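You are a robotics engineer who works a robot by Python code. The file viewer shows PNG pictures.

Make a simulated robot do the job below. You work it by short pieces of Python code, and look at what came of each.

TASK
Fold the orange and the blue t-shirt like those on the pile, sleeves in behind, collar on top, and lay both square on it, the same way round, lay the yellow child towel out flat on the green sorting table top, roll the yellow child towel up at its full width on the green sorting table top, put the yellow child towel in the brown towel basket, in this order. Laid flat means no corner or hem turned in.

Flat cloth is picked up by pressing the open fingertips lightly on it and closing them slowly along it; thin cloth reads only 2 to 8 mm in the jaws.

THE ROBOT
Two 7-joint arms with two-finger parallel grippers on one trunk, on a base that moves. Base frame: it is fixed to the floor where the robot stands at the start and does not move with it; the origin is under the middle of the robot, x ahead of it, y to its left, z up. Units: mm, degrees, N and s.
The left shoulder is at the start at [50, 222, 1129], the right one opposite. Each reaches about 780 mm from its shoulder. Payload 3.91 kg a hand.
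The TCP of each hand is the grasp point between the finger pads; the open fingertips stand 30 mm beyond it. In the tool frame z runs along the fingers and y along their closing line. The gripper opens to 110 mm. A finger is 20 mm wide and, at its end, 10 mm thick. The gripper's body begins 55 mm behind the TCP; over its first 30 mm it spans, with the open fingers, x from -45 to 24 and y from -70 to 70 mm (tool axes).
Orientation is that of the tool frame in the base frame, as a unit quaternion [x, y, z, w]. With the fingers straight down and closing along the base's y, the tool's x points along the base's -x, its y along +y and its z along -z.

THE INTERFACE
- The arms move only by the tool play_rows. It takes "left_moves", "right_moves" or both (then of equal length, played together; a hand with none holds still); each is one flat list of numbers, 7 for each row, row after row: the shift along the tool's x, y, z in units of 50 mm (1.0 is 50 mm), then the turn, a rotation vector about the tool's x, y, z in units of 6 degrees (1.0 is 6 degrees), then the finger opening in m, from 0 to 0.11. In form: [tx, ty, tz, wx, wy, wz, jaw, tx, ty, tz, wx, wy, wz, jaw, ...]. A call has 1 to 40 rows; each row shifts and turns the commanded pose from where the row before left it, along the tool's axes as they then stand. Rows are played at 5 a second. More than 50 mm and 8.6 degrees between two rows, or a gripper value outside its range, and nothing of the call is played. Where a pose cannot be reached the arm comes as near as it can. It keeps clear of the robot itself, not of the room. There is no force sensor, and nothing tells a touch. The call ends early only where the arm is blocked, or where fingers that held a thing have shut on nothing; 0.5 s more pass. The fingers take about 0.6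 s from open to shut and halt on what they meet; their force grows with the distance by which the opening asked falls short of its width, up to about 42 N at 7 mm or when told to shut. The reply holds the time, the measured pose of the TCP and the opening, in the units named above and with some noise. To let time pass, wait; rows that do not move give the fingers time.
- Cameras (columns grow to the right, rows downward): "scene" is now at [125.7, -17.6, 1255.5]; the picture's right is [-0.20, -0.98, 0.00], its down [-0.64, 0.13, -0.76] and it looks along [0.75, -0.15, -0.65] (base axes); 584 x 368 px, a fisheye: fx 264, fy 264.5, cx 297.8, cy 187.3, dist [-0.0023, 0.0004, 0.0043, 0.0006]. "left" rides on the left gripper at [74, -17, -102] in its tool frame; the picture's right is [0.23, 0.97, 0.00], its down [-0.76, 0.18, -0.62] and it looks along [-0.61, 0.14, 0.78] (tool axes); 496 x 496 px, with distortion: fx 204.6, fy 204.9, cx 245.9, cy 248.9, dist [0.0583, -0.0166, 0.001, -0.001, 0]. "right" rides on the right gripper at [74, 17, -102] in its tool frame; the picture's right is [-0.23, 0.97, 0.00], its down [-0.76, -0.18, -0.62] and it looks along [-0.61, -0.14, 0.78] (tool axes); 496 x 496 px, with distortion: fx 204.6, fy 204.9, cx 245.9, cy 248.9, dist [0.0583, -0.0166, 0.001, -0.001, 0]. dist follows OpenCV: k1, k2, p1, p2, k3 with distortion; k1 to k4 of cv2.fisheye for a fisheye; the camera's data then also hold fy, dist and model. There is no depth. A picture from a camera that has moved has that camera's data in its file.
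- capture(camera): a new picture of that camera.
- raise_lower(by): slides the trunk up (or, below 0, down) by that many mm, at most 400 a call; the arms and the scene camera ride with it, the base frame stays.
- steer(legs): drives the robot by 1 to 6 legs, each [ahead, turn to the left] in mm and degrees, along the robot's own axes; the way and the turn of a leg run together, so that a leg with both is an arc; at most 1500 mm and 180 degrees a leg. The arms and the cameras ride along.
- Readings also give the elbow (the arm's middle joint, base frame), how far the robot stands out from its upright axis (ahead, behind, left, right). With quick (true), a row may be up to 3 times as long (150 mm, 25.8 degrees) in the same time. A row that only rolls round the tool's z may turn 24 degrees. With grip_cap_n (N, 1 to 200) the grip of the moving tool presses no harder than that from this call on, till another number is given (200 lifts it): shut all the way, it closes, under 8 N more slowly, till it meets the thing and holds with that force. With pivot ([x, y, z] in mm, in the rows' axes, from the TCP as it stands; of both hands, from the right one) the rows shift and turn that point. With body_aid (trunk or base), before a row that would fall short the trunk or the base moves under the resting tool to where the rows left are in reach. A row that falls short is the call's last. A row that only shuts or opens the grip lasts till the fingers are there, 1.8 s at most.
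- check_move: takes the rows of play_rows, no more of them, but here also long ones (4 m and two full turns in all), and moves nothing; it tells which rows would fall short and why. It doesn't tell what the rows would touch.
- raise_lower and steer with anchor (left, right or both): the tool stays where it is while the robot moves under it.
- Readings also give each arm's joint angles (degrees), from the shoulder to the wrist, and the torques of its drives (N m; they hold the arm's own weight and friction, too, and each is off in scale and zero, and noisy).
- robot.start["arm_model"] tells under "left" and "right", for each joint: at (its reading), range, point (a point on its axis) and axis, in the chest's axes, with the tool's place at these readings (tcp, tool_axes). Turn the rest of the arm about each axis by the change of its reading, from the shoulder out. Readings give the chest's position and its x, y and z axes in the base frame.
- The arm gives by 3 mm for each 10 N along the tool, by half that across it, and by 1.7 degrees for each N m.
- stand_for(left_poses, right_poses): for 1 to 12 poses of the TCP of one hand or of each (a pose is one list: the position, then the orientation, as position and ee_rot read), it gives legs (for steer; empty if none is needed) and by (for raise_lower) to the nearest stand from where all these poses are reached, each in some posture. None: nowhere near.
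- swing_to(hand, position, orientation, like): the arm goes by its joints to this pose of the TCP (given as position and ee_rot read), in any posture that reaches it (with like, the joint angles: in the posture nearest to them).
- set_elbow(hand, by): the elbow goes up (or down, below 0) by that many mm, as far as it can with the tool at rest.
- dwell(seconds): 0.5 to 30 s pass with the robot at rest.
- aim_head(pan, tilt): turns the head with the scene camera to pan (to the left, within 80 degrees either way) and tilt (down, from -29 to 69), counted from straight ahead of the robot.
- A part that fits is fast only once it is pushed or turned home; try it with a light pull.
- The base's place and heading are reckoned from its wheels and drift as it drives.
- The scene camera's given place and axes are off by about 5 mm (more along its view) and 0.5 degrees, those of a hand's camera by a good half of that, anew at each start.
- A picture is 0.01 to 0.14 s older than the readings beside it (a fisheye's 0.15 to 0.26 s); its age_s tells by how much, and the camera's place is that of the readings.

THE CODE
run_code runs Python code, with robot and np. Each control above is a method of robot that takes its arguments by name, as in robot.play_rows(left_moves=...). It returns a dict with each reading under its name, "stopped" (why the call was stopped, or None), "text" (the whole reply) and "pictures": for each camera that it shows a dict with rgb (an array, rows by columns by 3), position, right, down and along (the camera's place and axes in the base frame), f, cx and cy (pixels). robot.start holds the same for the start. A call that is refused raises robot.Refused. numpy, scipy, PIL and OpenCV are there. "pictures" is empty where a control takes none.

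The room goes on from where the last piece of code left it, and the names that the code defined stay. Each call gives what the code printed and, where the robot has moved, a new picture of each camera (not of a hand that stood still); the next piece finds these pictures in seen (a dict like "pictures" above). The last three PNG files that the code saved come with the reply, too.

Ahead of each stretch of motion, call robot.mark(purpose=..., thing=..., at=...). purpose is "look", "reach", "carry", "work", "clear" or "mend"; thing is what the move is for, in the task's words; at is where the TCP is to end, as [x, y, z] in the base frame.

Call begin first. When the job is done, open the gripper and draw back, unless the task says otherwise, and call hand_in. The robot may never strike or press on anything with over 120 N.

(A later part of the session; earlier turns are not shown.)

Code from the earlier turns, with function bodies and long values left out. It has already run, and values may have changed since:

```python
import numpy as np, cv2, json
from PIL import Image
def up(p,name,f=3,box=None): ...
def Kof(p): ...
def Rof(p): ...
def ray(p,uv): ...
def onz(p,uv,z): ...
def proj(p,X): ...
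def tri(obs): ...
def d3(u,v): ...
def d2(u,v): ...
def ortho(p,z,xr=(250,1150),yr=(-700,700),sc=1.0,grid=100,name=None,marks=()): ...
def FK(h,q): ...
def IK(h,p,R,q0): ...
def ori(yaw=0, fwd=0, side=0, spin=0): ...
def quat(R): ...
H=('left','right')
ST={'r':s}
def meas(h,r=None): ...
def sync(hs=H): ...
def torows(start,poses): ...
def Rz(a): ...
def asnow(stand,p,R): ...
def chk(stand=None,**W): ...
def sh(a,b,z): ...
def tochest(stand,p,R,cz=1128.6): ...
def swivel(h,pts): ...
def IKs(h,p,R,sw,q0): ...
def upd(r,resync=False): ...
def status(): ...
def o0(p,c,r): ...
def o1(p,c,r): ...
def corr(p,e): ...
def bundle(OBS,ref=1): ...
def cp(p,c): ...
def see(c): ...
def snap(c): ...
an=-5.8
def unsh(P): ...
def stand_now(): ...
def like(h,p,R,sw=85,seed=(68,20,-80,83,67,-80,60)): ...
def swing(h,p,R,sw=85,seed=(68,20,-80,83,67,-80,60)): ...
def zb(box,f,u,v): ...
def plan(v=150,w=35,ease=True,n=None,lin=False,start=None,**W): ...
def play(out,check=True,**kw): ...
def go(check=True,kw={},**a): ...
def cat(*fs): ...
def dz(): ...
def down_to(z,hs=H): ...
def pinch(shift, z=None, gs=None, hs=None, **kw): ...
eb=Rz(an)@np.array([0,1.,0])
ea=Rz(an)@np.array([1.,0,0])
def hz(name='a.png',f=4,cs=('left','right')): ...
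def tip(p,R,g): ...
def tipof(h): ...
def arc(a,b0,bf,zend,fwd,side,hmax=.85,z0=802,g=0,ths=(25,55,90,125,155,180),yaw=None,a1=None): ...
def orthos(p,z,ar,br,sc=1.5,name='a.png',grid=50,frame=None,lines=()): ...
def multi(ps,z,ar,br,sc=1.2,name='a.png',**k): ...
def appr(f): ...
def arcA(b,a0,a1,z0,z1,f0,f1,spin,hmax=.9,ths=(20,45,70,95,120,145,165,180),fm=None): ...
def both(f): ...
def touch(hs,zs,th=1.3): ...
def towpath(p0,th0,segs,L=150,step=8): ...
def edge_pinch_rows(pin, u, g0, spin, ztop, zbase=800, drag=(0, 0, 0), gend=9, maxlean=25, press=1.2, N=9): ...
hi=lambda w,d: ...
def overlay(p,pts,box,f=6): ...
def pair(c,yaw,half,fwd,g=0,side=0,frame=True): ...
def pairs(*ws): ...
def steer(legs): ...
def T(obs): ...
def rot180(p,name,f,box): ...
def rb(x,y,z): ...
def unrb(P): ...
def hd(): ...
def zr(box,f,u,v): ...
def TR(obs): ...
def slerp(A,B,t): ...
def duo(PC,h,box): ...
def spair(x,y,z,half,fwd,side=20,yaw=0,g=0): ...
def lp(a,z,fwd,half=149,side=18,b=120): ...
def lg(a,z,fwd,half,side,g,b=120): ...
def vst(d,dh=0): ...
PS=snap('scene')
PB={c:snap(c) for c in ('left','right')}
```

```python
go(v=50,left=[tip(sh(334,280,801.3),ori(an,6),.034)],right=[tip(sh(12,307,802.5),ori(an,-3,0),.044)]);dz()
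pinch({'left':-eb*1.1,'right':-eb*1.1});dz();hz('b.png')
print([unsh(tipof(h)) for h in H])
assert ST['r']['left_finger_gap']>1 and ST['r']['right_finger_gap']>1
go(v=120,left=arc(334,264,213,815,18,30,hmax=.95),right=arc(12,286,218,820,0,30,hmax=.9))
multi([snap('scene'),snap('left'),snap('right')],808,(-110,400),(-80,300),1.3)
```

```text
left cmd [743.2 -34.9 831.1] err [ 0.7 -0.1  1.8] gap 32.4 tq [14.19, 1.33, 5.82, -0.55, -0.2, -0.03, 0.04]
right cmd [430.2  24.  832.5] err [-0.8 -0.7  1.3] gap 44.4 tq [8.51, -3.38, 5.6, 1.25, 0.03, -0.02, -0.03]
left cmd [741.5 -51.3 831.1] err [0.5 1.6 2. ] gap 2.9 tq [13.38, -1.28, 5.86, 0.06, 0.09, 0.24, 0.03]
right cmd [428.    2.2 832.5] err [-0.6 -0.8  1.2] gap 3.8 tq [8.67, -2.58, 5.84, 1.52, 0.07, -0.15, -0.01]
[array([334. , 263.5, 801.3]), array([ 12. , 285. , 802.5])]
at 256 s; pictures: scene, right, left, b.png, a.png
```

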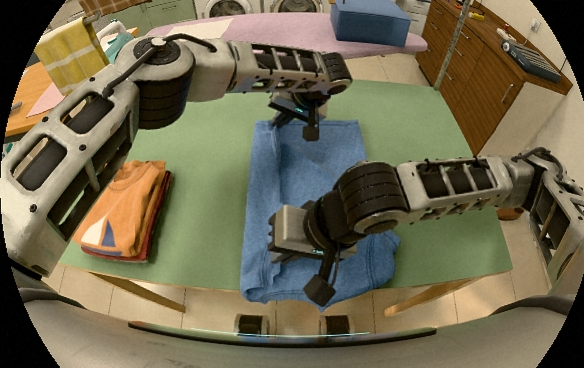

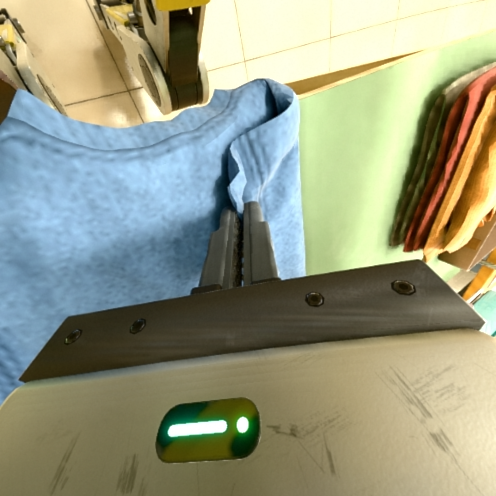

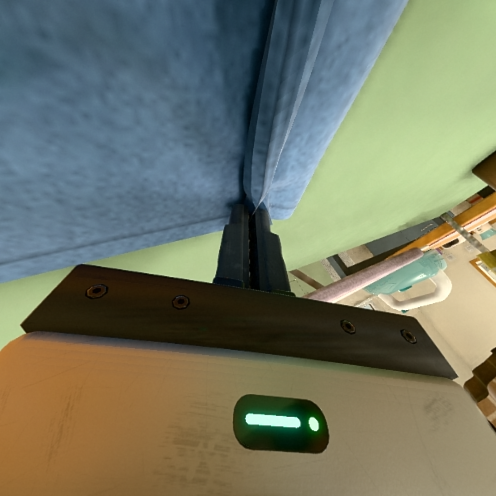

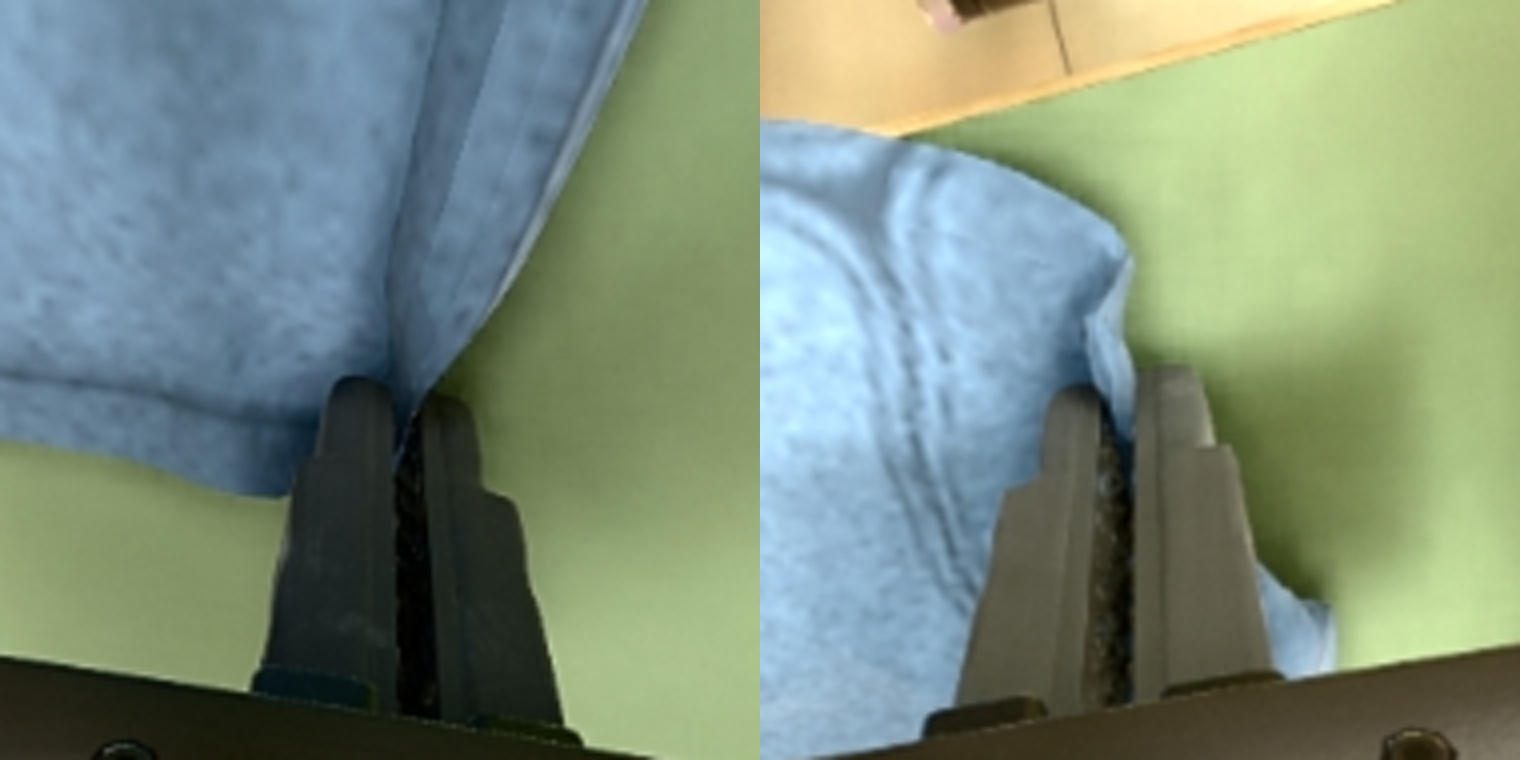

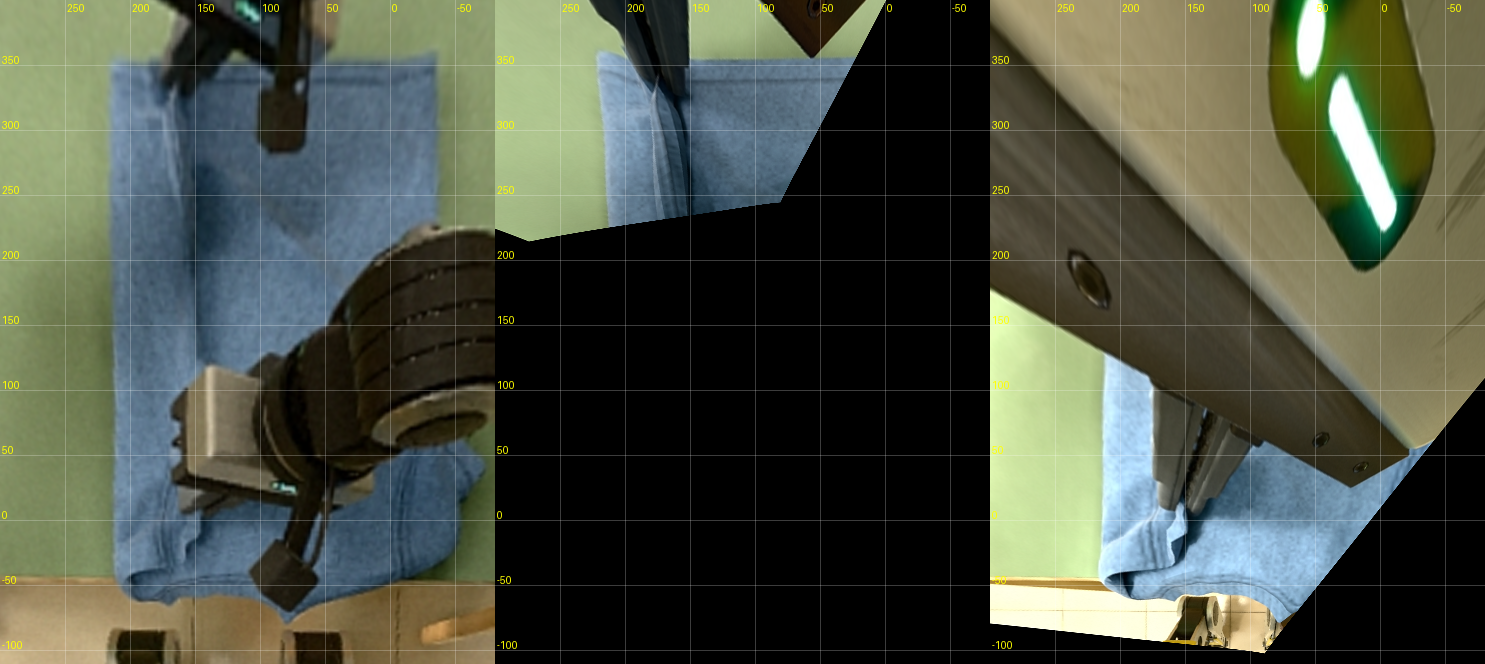

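```python
robot.mark(purpose='clear',thing='blue t-shirt',at=sh(330,100,900).tolist())
play(cat(dict(n=3,ease=False,left=[tip(sh(334,149,819),ori(an,18,18),.028)],right=[tip(sh(12,136,824),ori(an,0,18),.030)]),
 dict(v=70,left=[tip(sh(336,138,814),ori(an,18,4),.028),tip(sh(336,112,814),ori(an,18,0),.028),tip(sh(325,105,870),ori(an,16,0),.034)],
   right=[tip(sh(12,122,818),ori(an,0,4),.030),tip(sh(12,92,818),ori(an,0,0),.030),tip(sh(25,50,875),ori(an,0,0),.034)])))
multi([snap('scene'),snap('left'),snap('right')],808,(-110,400),(-100,280),1.3)
```

```text
at 259 s; pictures: scene, right, left, a.png
```

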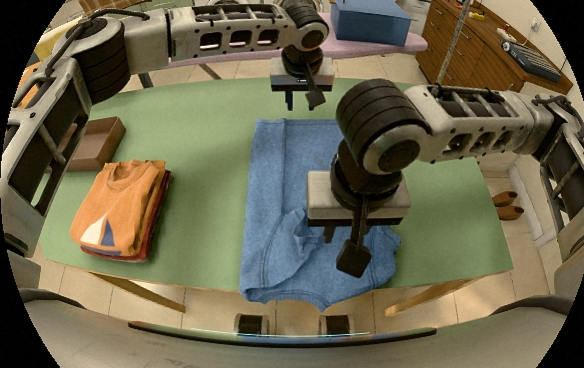

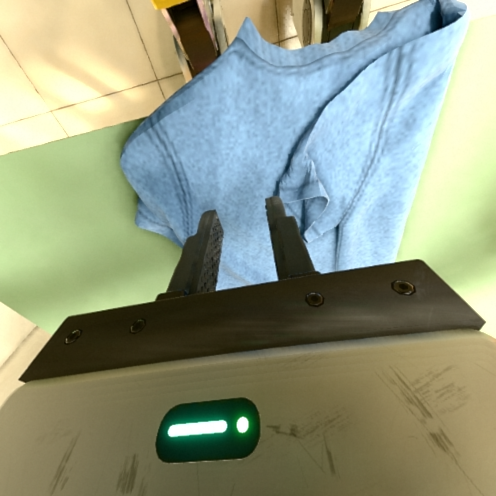

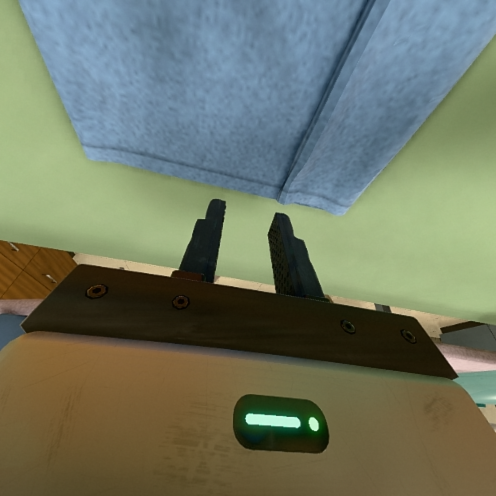

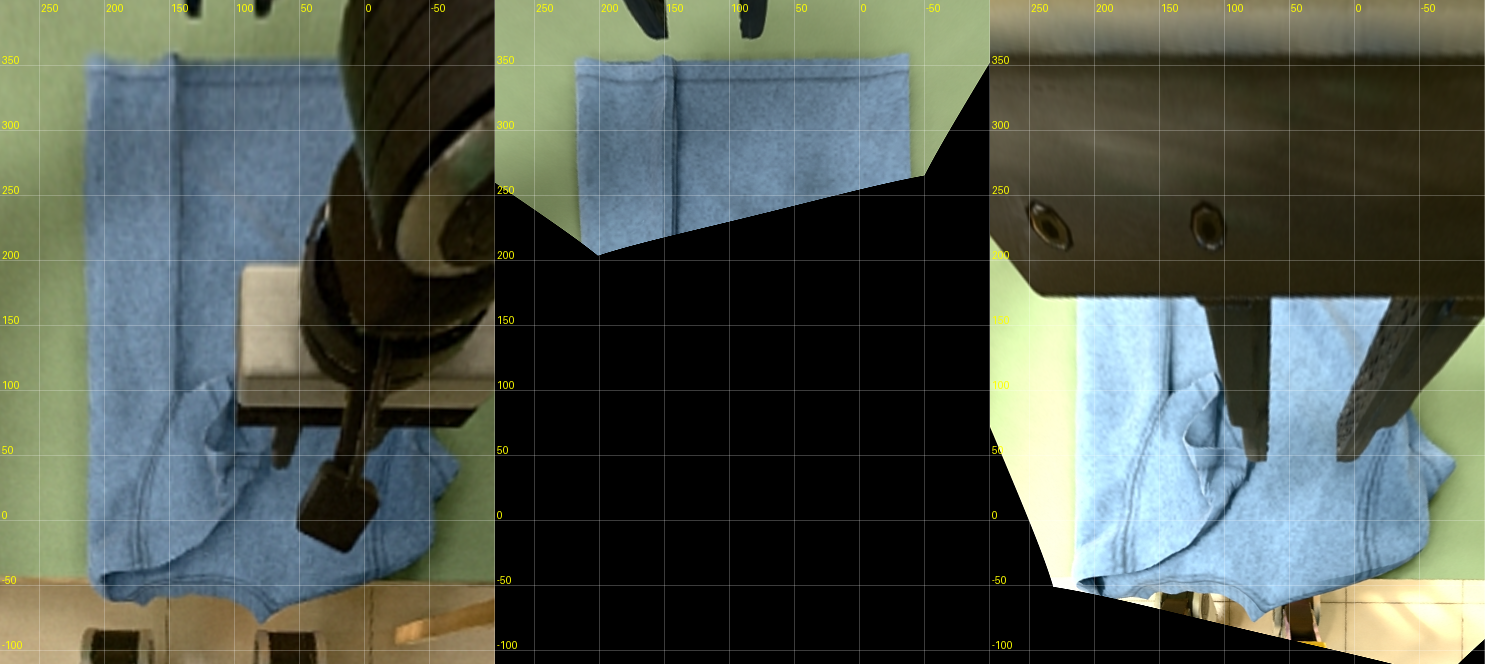

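```python
robot.mark(purpose='reach',thing='blue t-shirt',at=sh(334,-31,831).tolist())
go(v=210,left=[tip(sh(290,170,890),ori(an,6),.044),tip(sh(150,170,890),ori(an),.044),tip(sh(25,30,875),ori(an),.044),tip(sh(6,-50,835),ori(an,-3),.044)],
   right=[tip(sh(70,-70,890),ori(an),.034),tip(sh(220,-95,890),ori(an,3),.034),tip(sh(322,-45,870),ori(an,6),.034),tip(sh(334,-31,825),ori(an,6),.034)])
PB={c:snap(c) for c in ('left','right')}
Image.fromarray(np.hstack([np.array(orthos(PB['right'],802,(240,400),(-100,40),4,None,25)),np.array(orthos(PB['left'],808,(-70,90),(-100,40),4,None,25))])).save('b.png')
```

```text
at 263 s; pictures: scene, right, left, b.png
```

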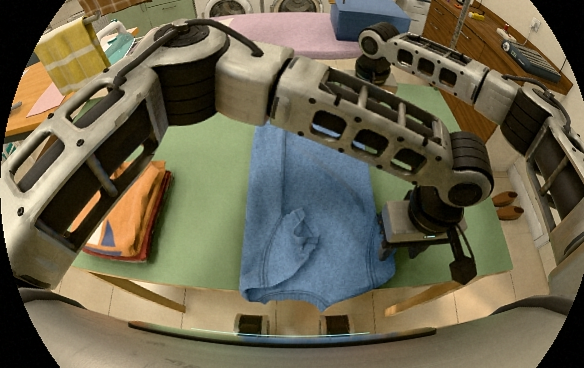

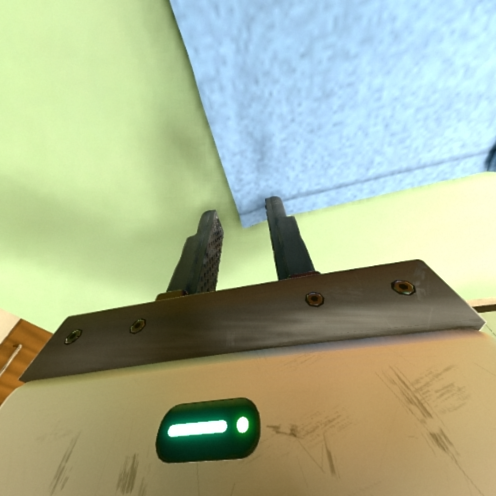

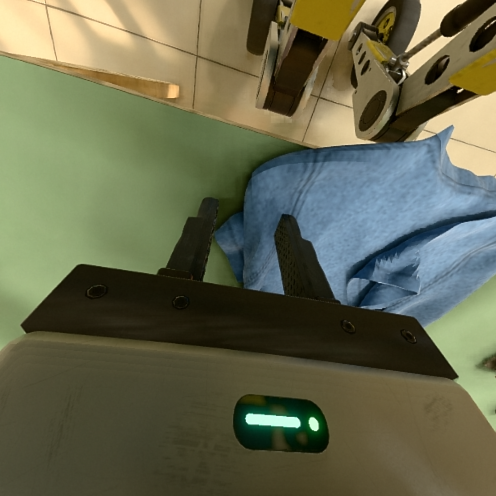

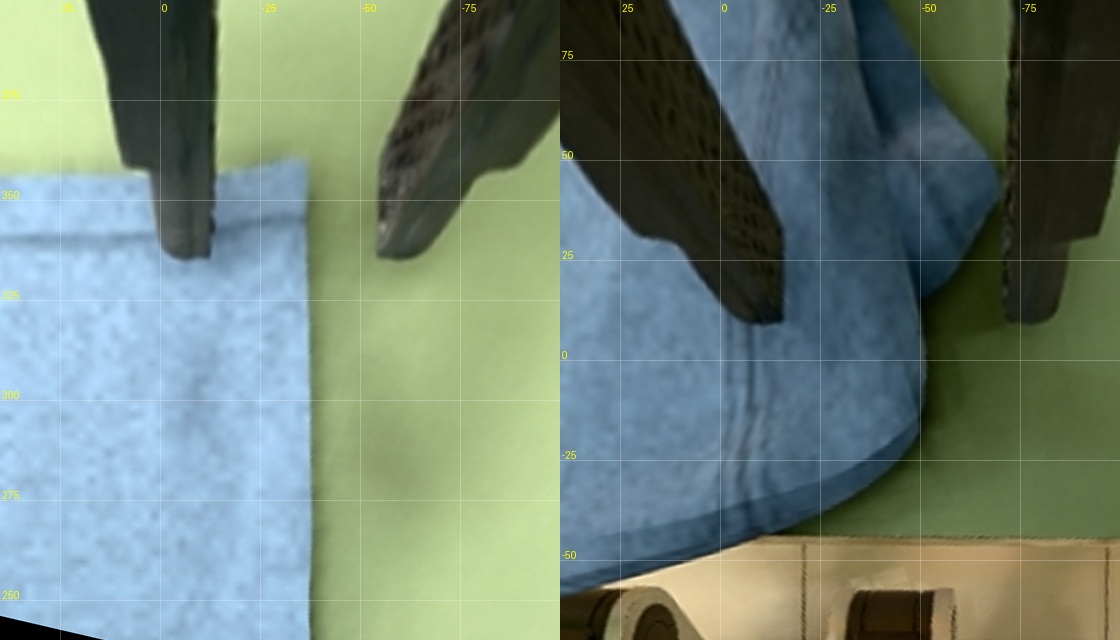

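```python
robot.mark(purpose='work',thing='blue t-shirt',at=sh(334,104,842).tolist())
go(v=50,right=[tip(sh(334,-30,801.3),ori(an,6),.034)],left=[tip(sh(2,-45,803.5),ori(an,-3,0),.044)]);dz()
pinch({'left':eb*1.15,'right':eb*1.15});dz();hz('b.png')
print([unsh(tipof(h)) for h in H])
assert ST['r']['left_finger_gap']>1 and ST['r']['right_finger_gap']>1
go(v=120,right=arc(334,-14,39,815,18,-30,hmax=.95),left=arc(2,-23,36,822,0,-30,hmax=.95))
multi([snap('scene'),snap('left'),snap('right')],808,(-110,400),(-60,300),1.3)
```

```text
left cmd [ 384.7 -325.1  833.5] err [0.9 0.  0.1] gap 43.7 tq [9.43, -0.66, 6.49, 0.08, 0.06, -0.15, 0.01]
right cmd [ 711.8 -343.3  831.1] err [-0.5 -0.3  1.5] gap 32.9 tq [13.61, 0.38, 5.3, 0.68, -0.18, 0.1, 0.0]
left cmd [ 387.  -302.3  833.5] err [ 0.3 -0.3 -0.3] gap 3.6 tq [9.35, 0.08, 5.91, 0.86, 0.09, -0.3, 0.04]
right cmd [ 713.6 -326.1  831.1] err [-1.  -0.9  1.2] gap 2.2 tq [13.1, -0.82, 5.38, 0.84, 0.05, 0.18, 0.01]
[array([  2. , -22. , 803.5]), array([334. , -12.7, 801.3])]
at 268 s; pictures: scene, right, left, b.png, a.png
```

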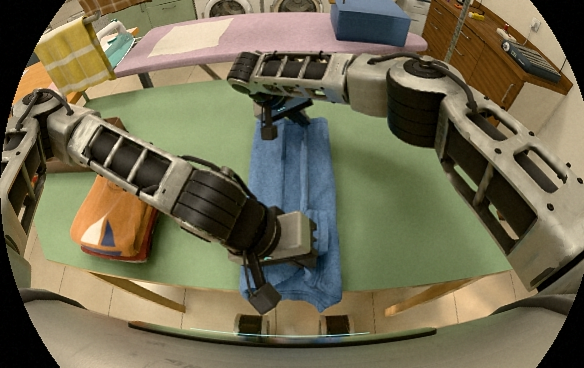

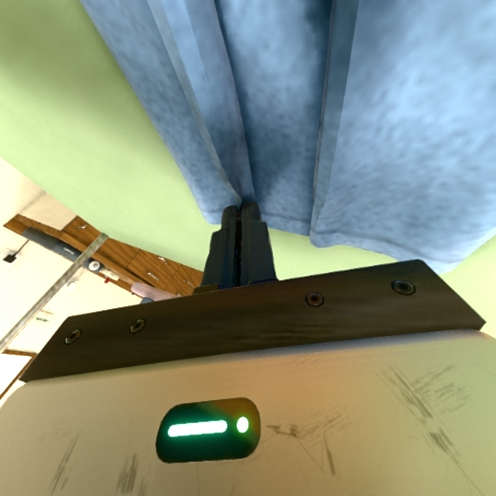

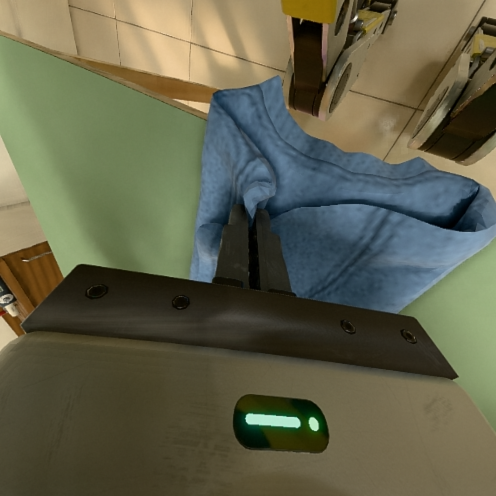

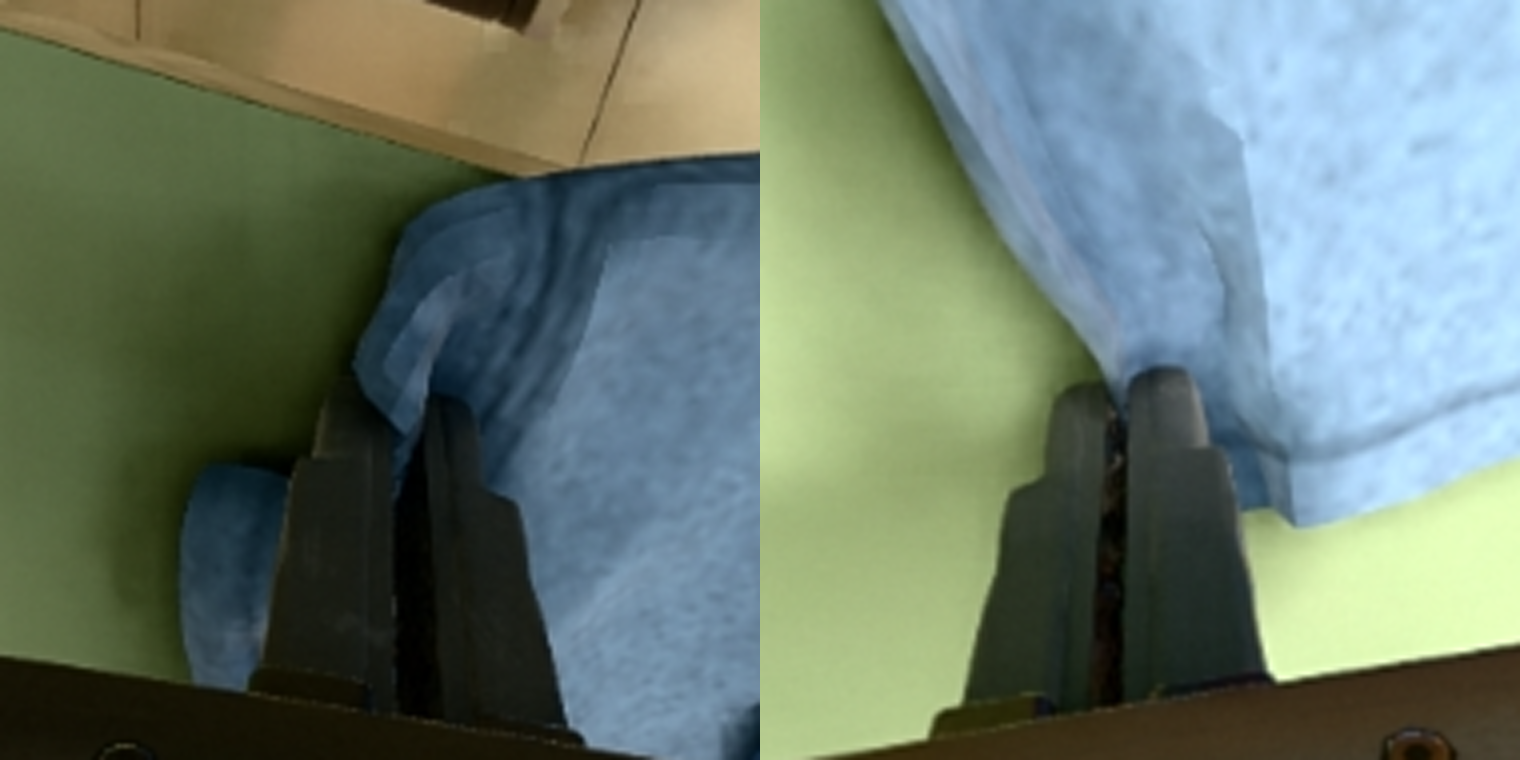

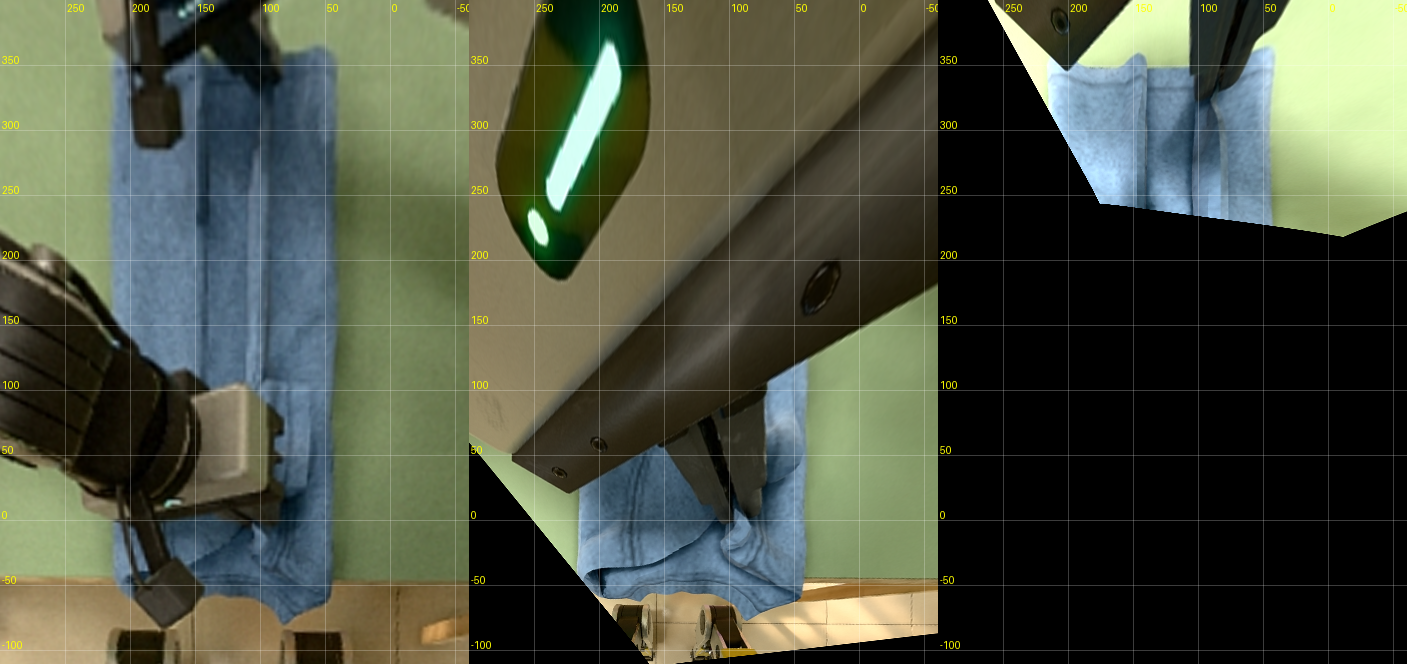

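```python
robot.mark(purpose='clear',thing='blue t-shirt',at=sh(330,140,900).tolist())
play(cat(dict(n=3,ease=False,right=[tip(sh(334,105,819),ori(an,18,-18),.028)],left=[tip(sh(2,109,826),ori(an,0,-18),.030)]),
 dict(v=70,right=[tip(sh(336,116,814),ori(an,18,-4),.028),tip(sh(336,138,815),ori(an,18,0),.028),tip(sh(330,120,870),ori(an,12,0,15),.034)],
   left=[tip(sh(4,124,821),ori(an,0,-4),.030),tip(sh(6,152,821),ori(an,0,0),.030),tip(sh(40,205,880),ori(an,0,0,-25),.034)])))
multi([snap('scene'),snap('left'),snap('right')],808,(-110,400),(-20,280),1.5)
```

```text
at 272 s; pictures: scene, right, left, a.png
```

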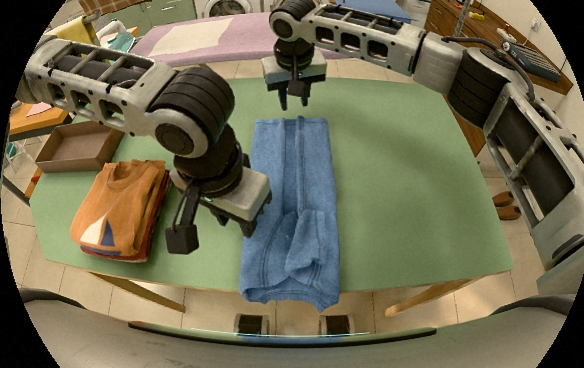

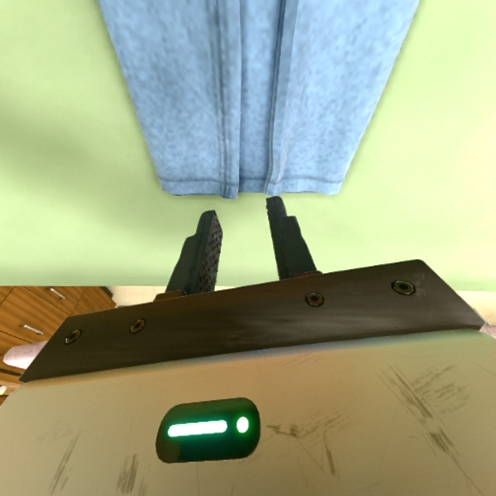

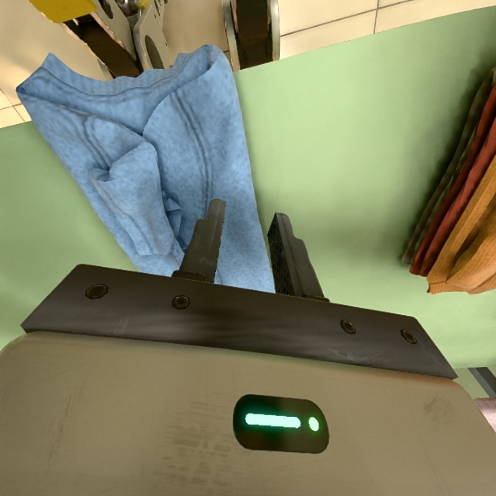

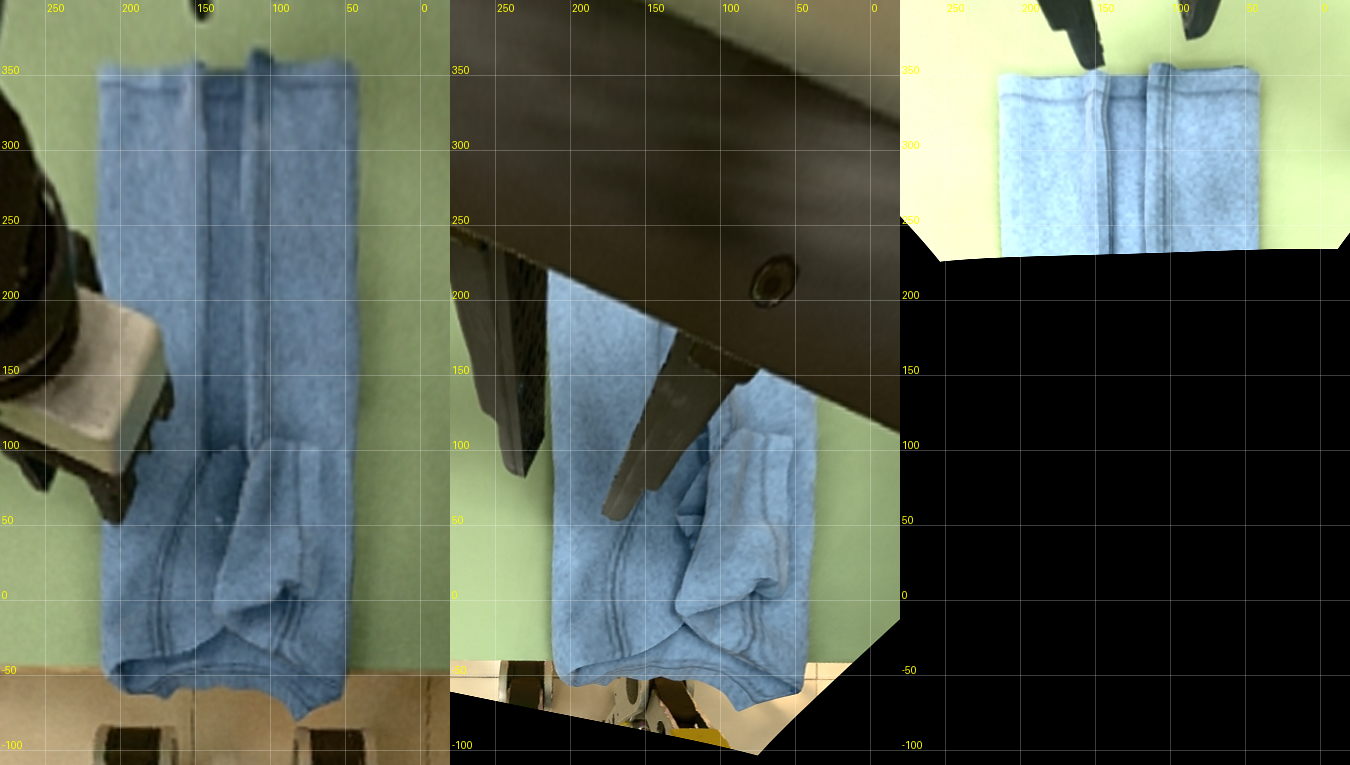

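```python
robot.mark(purpose='reach',thing='blue t-shirt',at=sh(346,63,833).tolist())
play(cat(dict(v=200,w=45,left=[tip(sh(220,225,880),ori(an,0,0,-65),.034),tip(sh(335,196,850),ori(an,0,0,-90),.034),tip(sh(344,194,822),ori(an,-4,0,-90),.034)],
  right=[tip(sh(335,65,865),ori(an,6,0,60),.034),tip(sh(342,61,845),ori(an,0,0,90),.034),tip(sh(348,62,822),ori(an,-4,0,90),.034)]),
  dict(v=40,left=[tip(sh(344,194,802),ori(an,-4,0,-90),.034)],right=[tip(sh(348,62,802),ori(an,-4,0,90),.034)])));dz();hz('a.png')
```

```text
left cmd [ 749.6 -122.   831.9] err [0.2 0.7 1.4] gap 33.6 tq [15.18, -0.99, 3.73, -0.98, -0.02, -0.09, 0.01]
right cmd [ 740.3 -253.7  831.9] err [-0.6 -0.4  1.3] gap 34.1 tq [15.3, -0.93, 2.41, 0.33, -0.01, -0.1, 0.02]
at 276 s; pictures: scene, right, left, a.png
```

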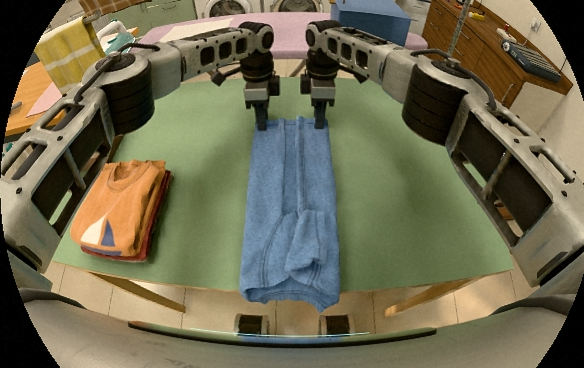

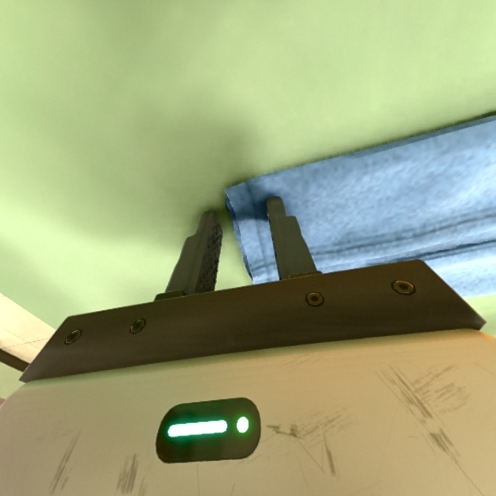

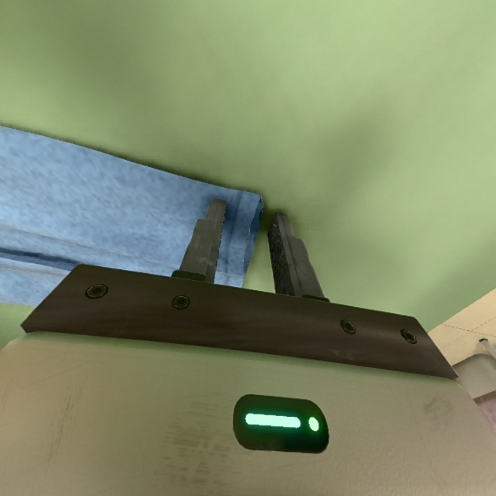

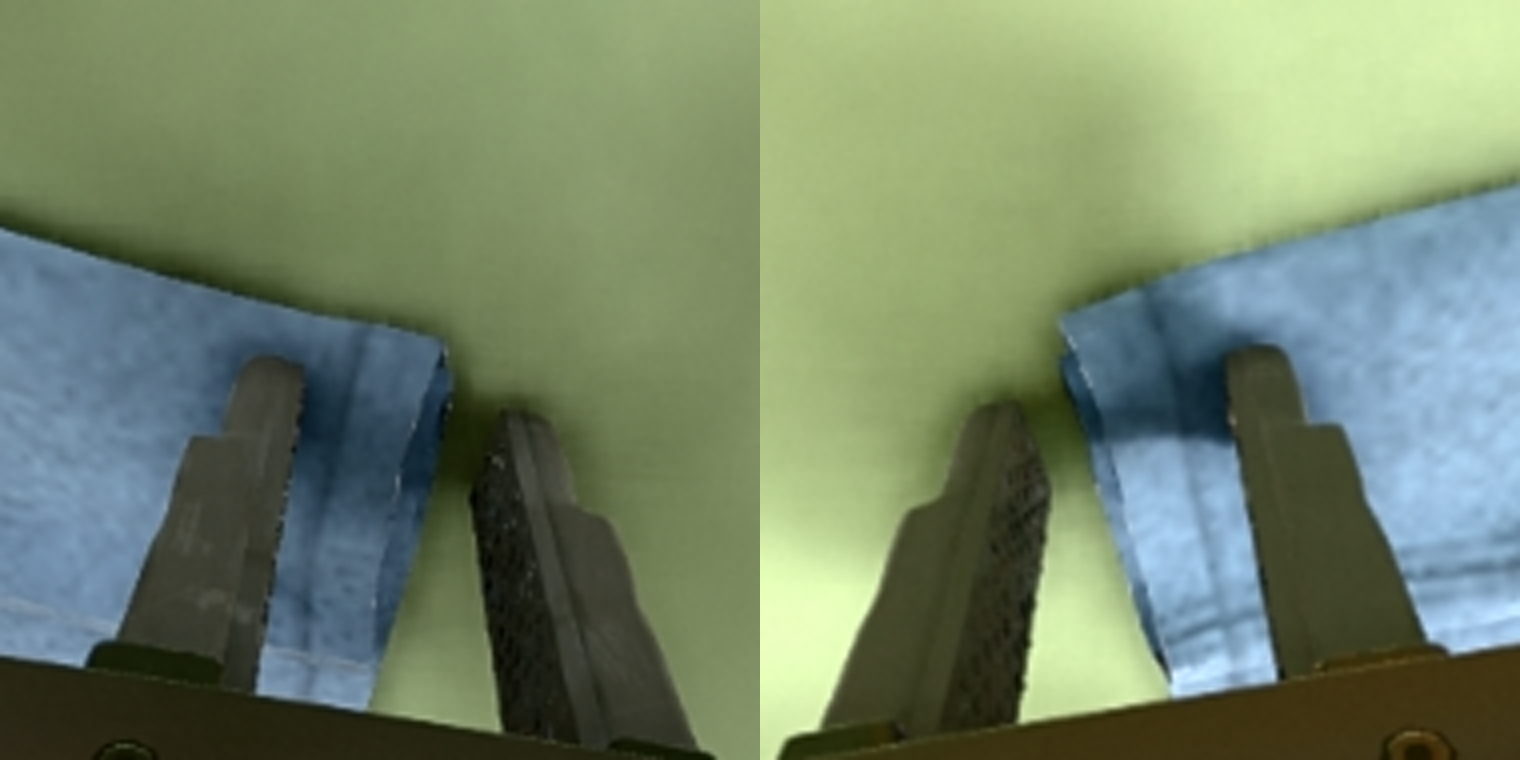

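```python
robot.mark(purpose='work',thing='blue t-shirt',at=sh(305,62,836).tolist())
pinch({'left':-ea*1.05,'right':-ea*1.05},z=831.3);dz();hz('b.png')
assert ST['r']['left_finger_gap']>2.5 and ST['r']['right_finger_gap']>2.5
l0,r0=unsh(tipof('left')),unsh(tipof('right'));print(l0,r0)
go(v=35,left=[tip(sh(l0[0]-4,194,807),ori(an,-4,0,-90),0),tip(sh(l0[0]-27,194,807),ori(an,-4,0,-90),0)],right=[tip(sh(r0[0]-4,62,807),ori(an,-4,0,90),0),tip(sh(r0[0]-24,62,807),ori(an,-4,0,90),0)])
multi([snap('scene')],804,(-120,400),(-20,280),1.6)
```

```text
left cmd [ 734.  -120.4  831.3] err [ 1.3 -0.3  2.4] gap 3.6 tq [13.47, -0.23, 3.64, 0.28, 0.13, -0.33, 0.05]
right cmd [ 724.6 -252.1  831.3] err [-0.2 -0.7  2.1] gap 3.1 tq [13.14, -0.22, 3.21, 0.36, 0.13, -0.4, 0.03]
[328.3 194.  801.4] [332.3  62.  801.4]
at 279 s; pictures: scene, right, left, b.png, a.png
```

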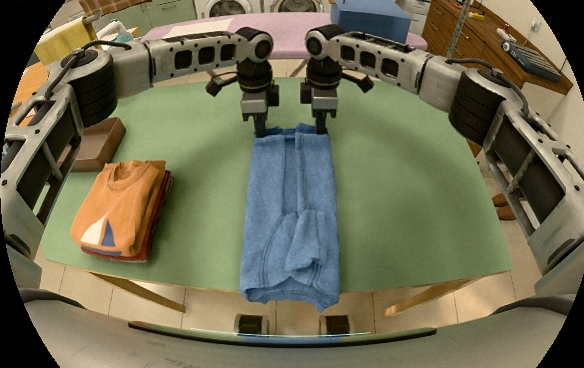

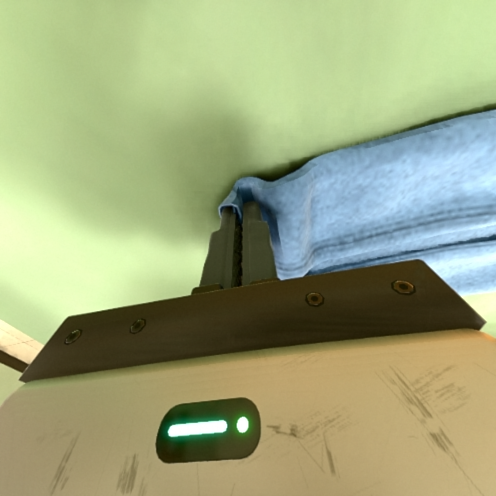

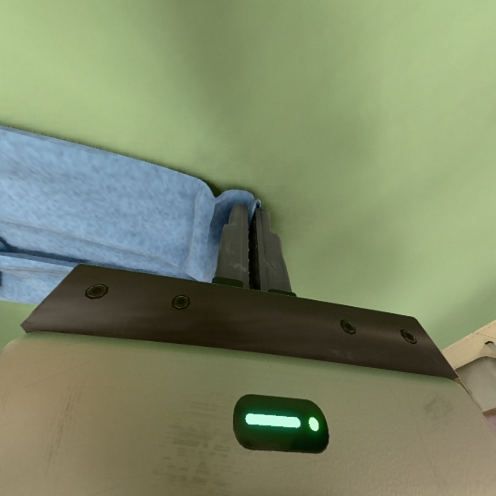

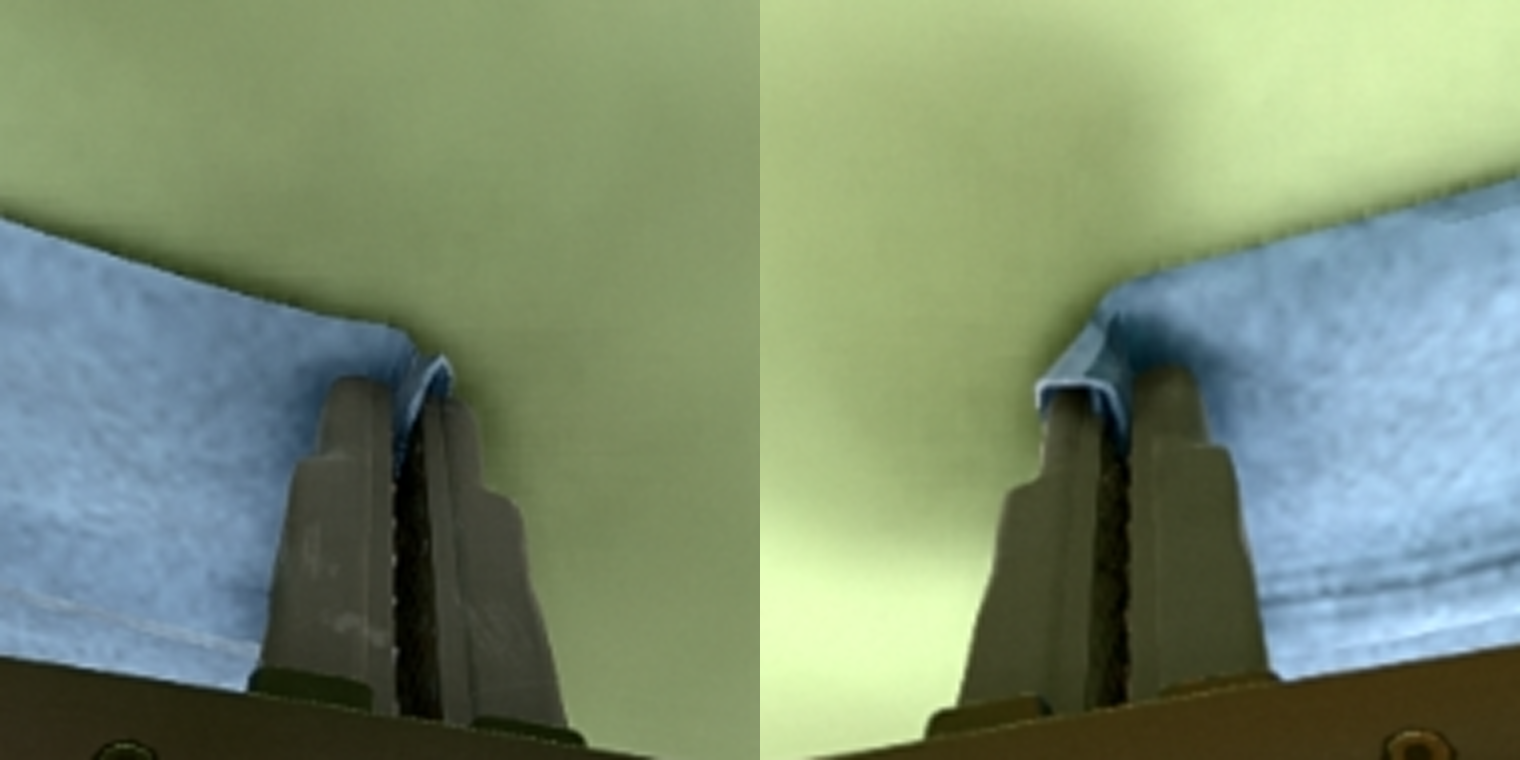

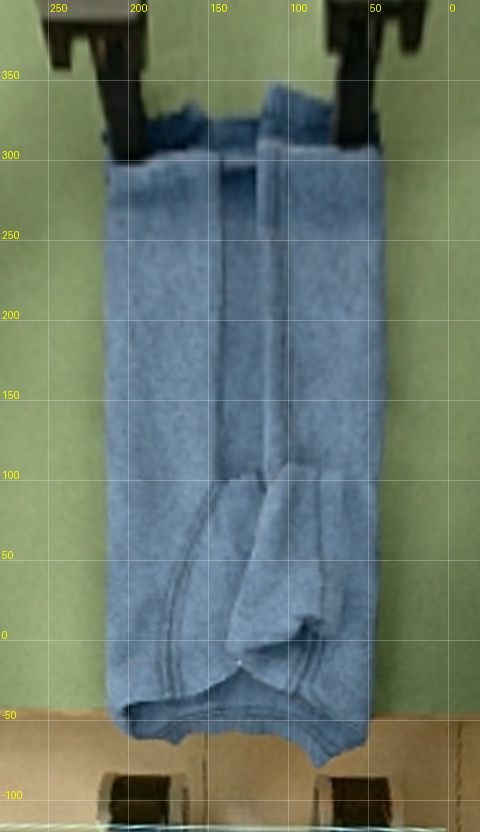

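```python
def hp(a,z,f,da=(0,0),g=0): return tip(sh(a+da[0],194,z),ori(an,f,0,-90),g),tip(sh(a+da[1],62,z),ori(an,f,0,90),g)
robot.mark(purpose='work',thing='blue t-shirt',at=sh(-50,62,850).tolist())
go(v=150,**pairs(hp(303,850,-2,(-2,2)),hp(275,910,2,(-1,1)),hp(222,953,8)))
steer([[-150,0]]);print(unsh(ST['r']['chest position']),hd()-an,[unsh(tipof(h)) for h in H])
go(v=130,**pairs(hp(15,910,20,(1,-1)),hp(-18,862,28,(2,-2)),hp(-30,826,30,(3,-3))))
multi([snap('scene'),snap('left'),snap('right')],812,(-120,200),(-20,280),1.7);dz()
```

```text
['robot x, y, heading: [14.4, -116.3, -6.5]']
[-385.8  126.2 1127.7] -0.7000000000000002 [array([ 72.3, 194. , 953. ]), array([ 71.6,  60.5, 954.2])]
left cmd [363.5 -82.8 852. ] err [0.1 0.2 0. ] gap 3.6 tq [10.73, 0.75, 5.42, 0.94, -0.28, -0.47, -0.02]
right cmd [ 344.2 -213.5  852. ] err [ 0.5 -0.1 -0.3] gap 3.1 tq [9.8, -0.07, 5.16, 1.37, -0.35, -0.22, -0.05]
at 285 s; pictures: scene, right, left, a.png
```

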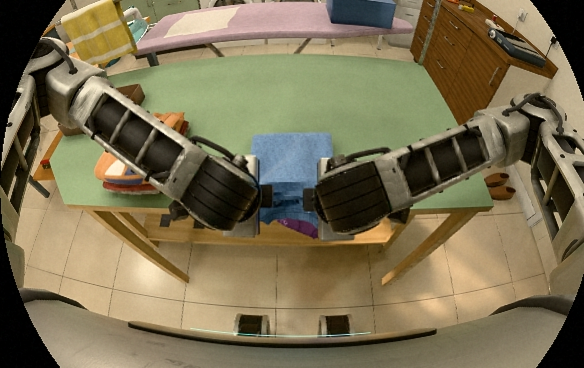

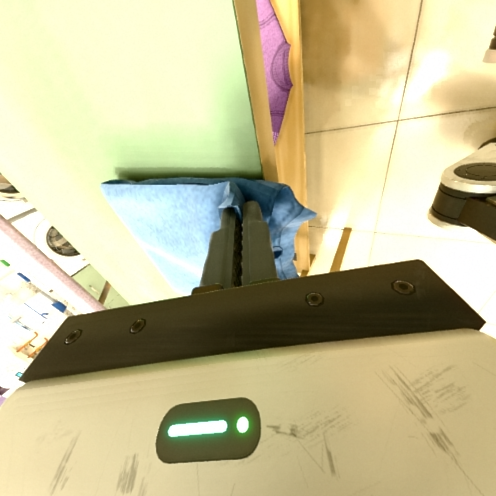

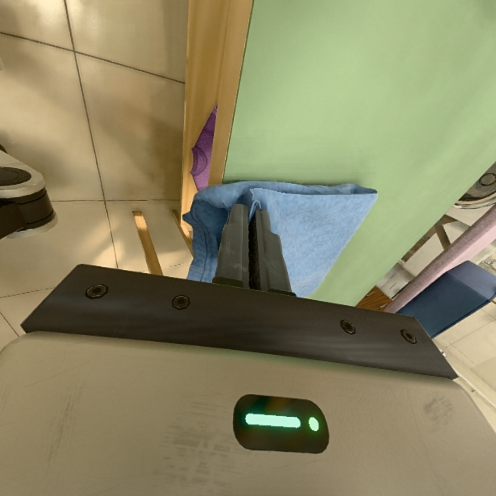

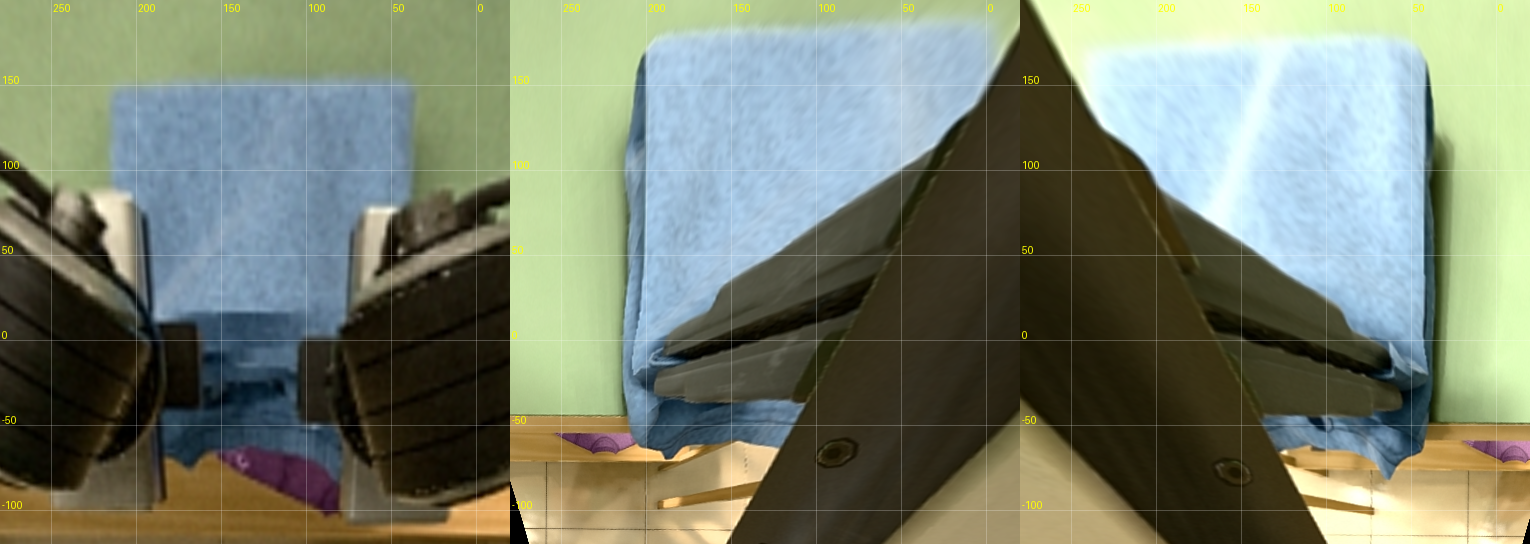

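```python
robot.mark(purpose='work',thing='blue t-shirt',at=sh(-70,62,870).tolist())
play(cat(dict(v=40,**pairs(hp(-35,818,30,(3,-3)))),
  dict(n=3,ease=False,**pairs(hp(-48,818,24,(3,-3),.028))),
  dict(v=60,**pairs(hp(-62,812,14,(3,-3),.028),hp(-80,812,12,(3,-3),.028),hp(-85,845,18,(3,-3),.036),hp(-60,852,26,(3,-3),.046)))))
PB={c:snap(c) for c in ('scene','left','right')}
multi([PB['left'],PB['right']],800,(-100,60),(20,240),3.2,grid=25);hz('b.png')
```

```text
at 289 s; pictures: scene, right, left, a.png, b.png
```

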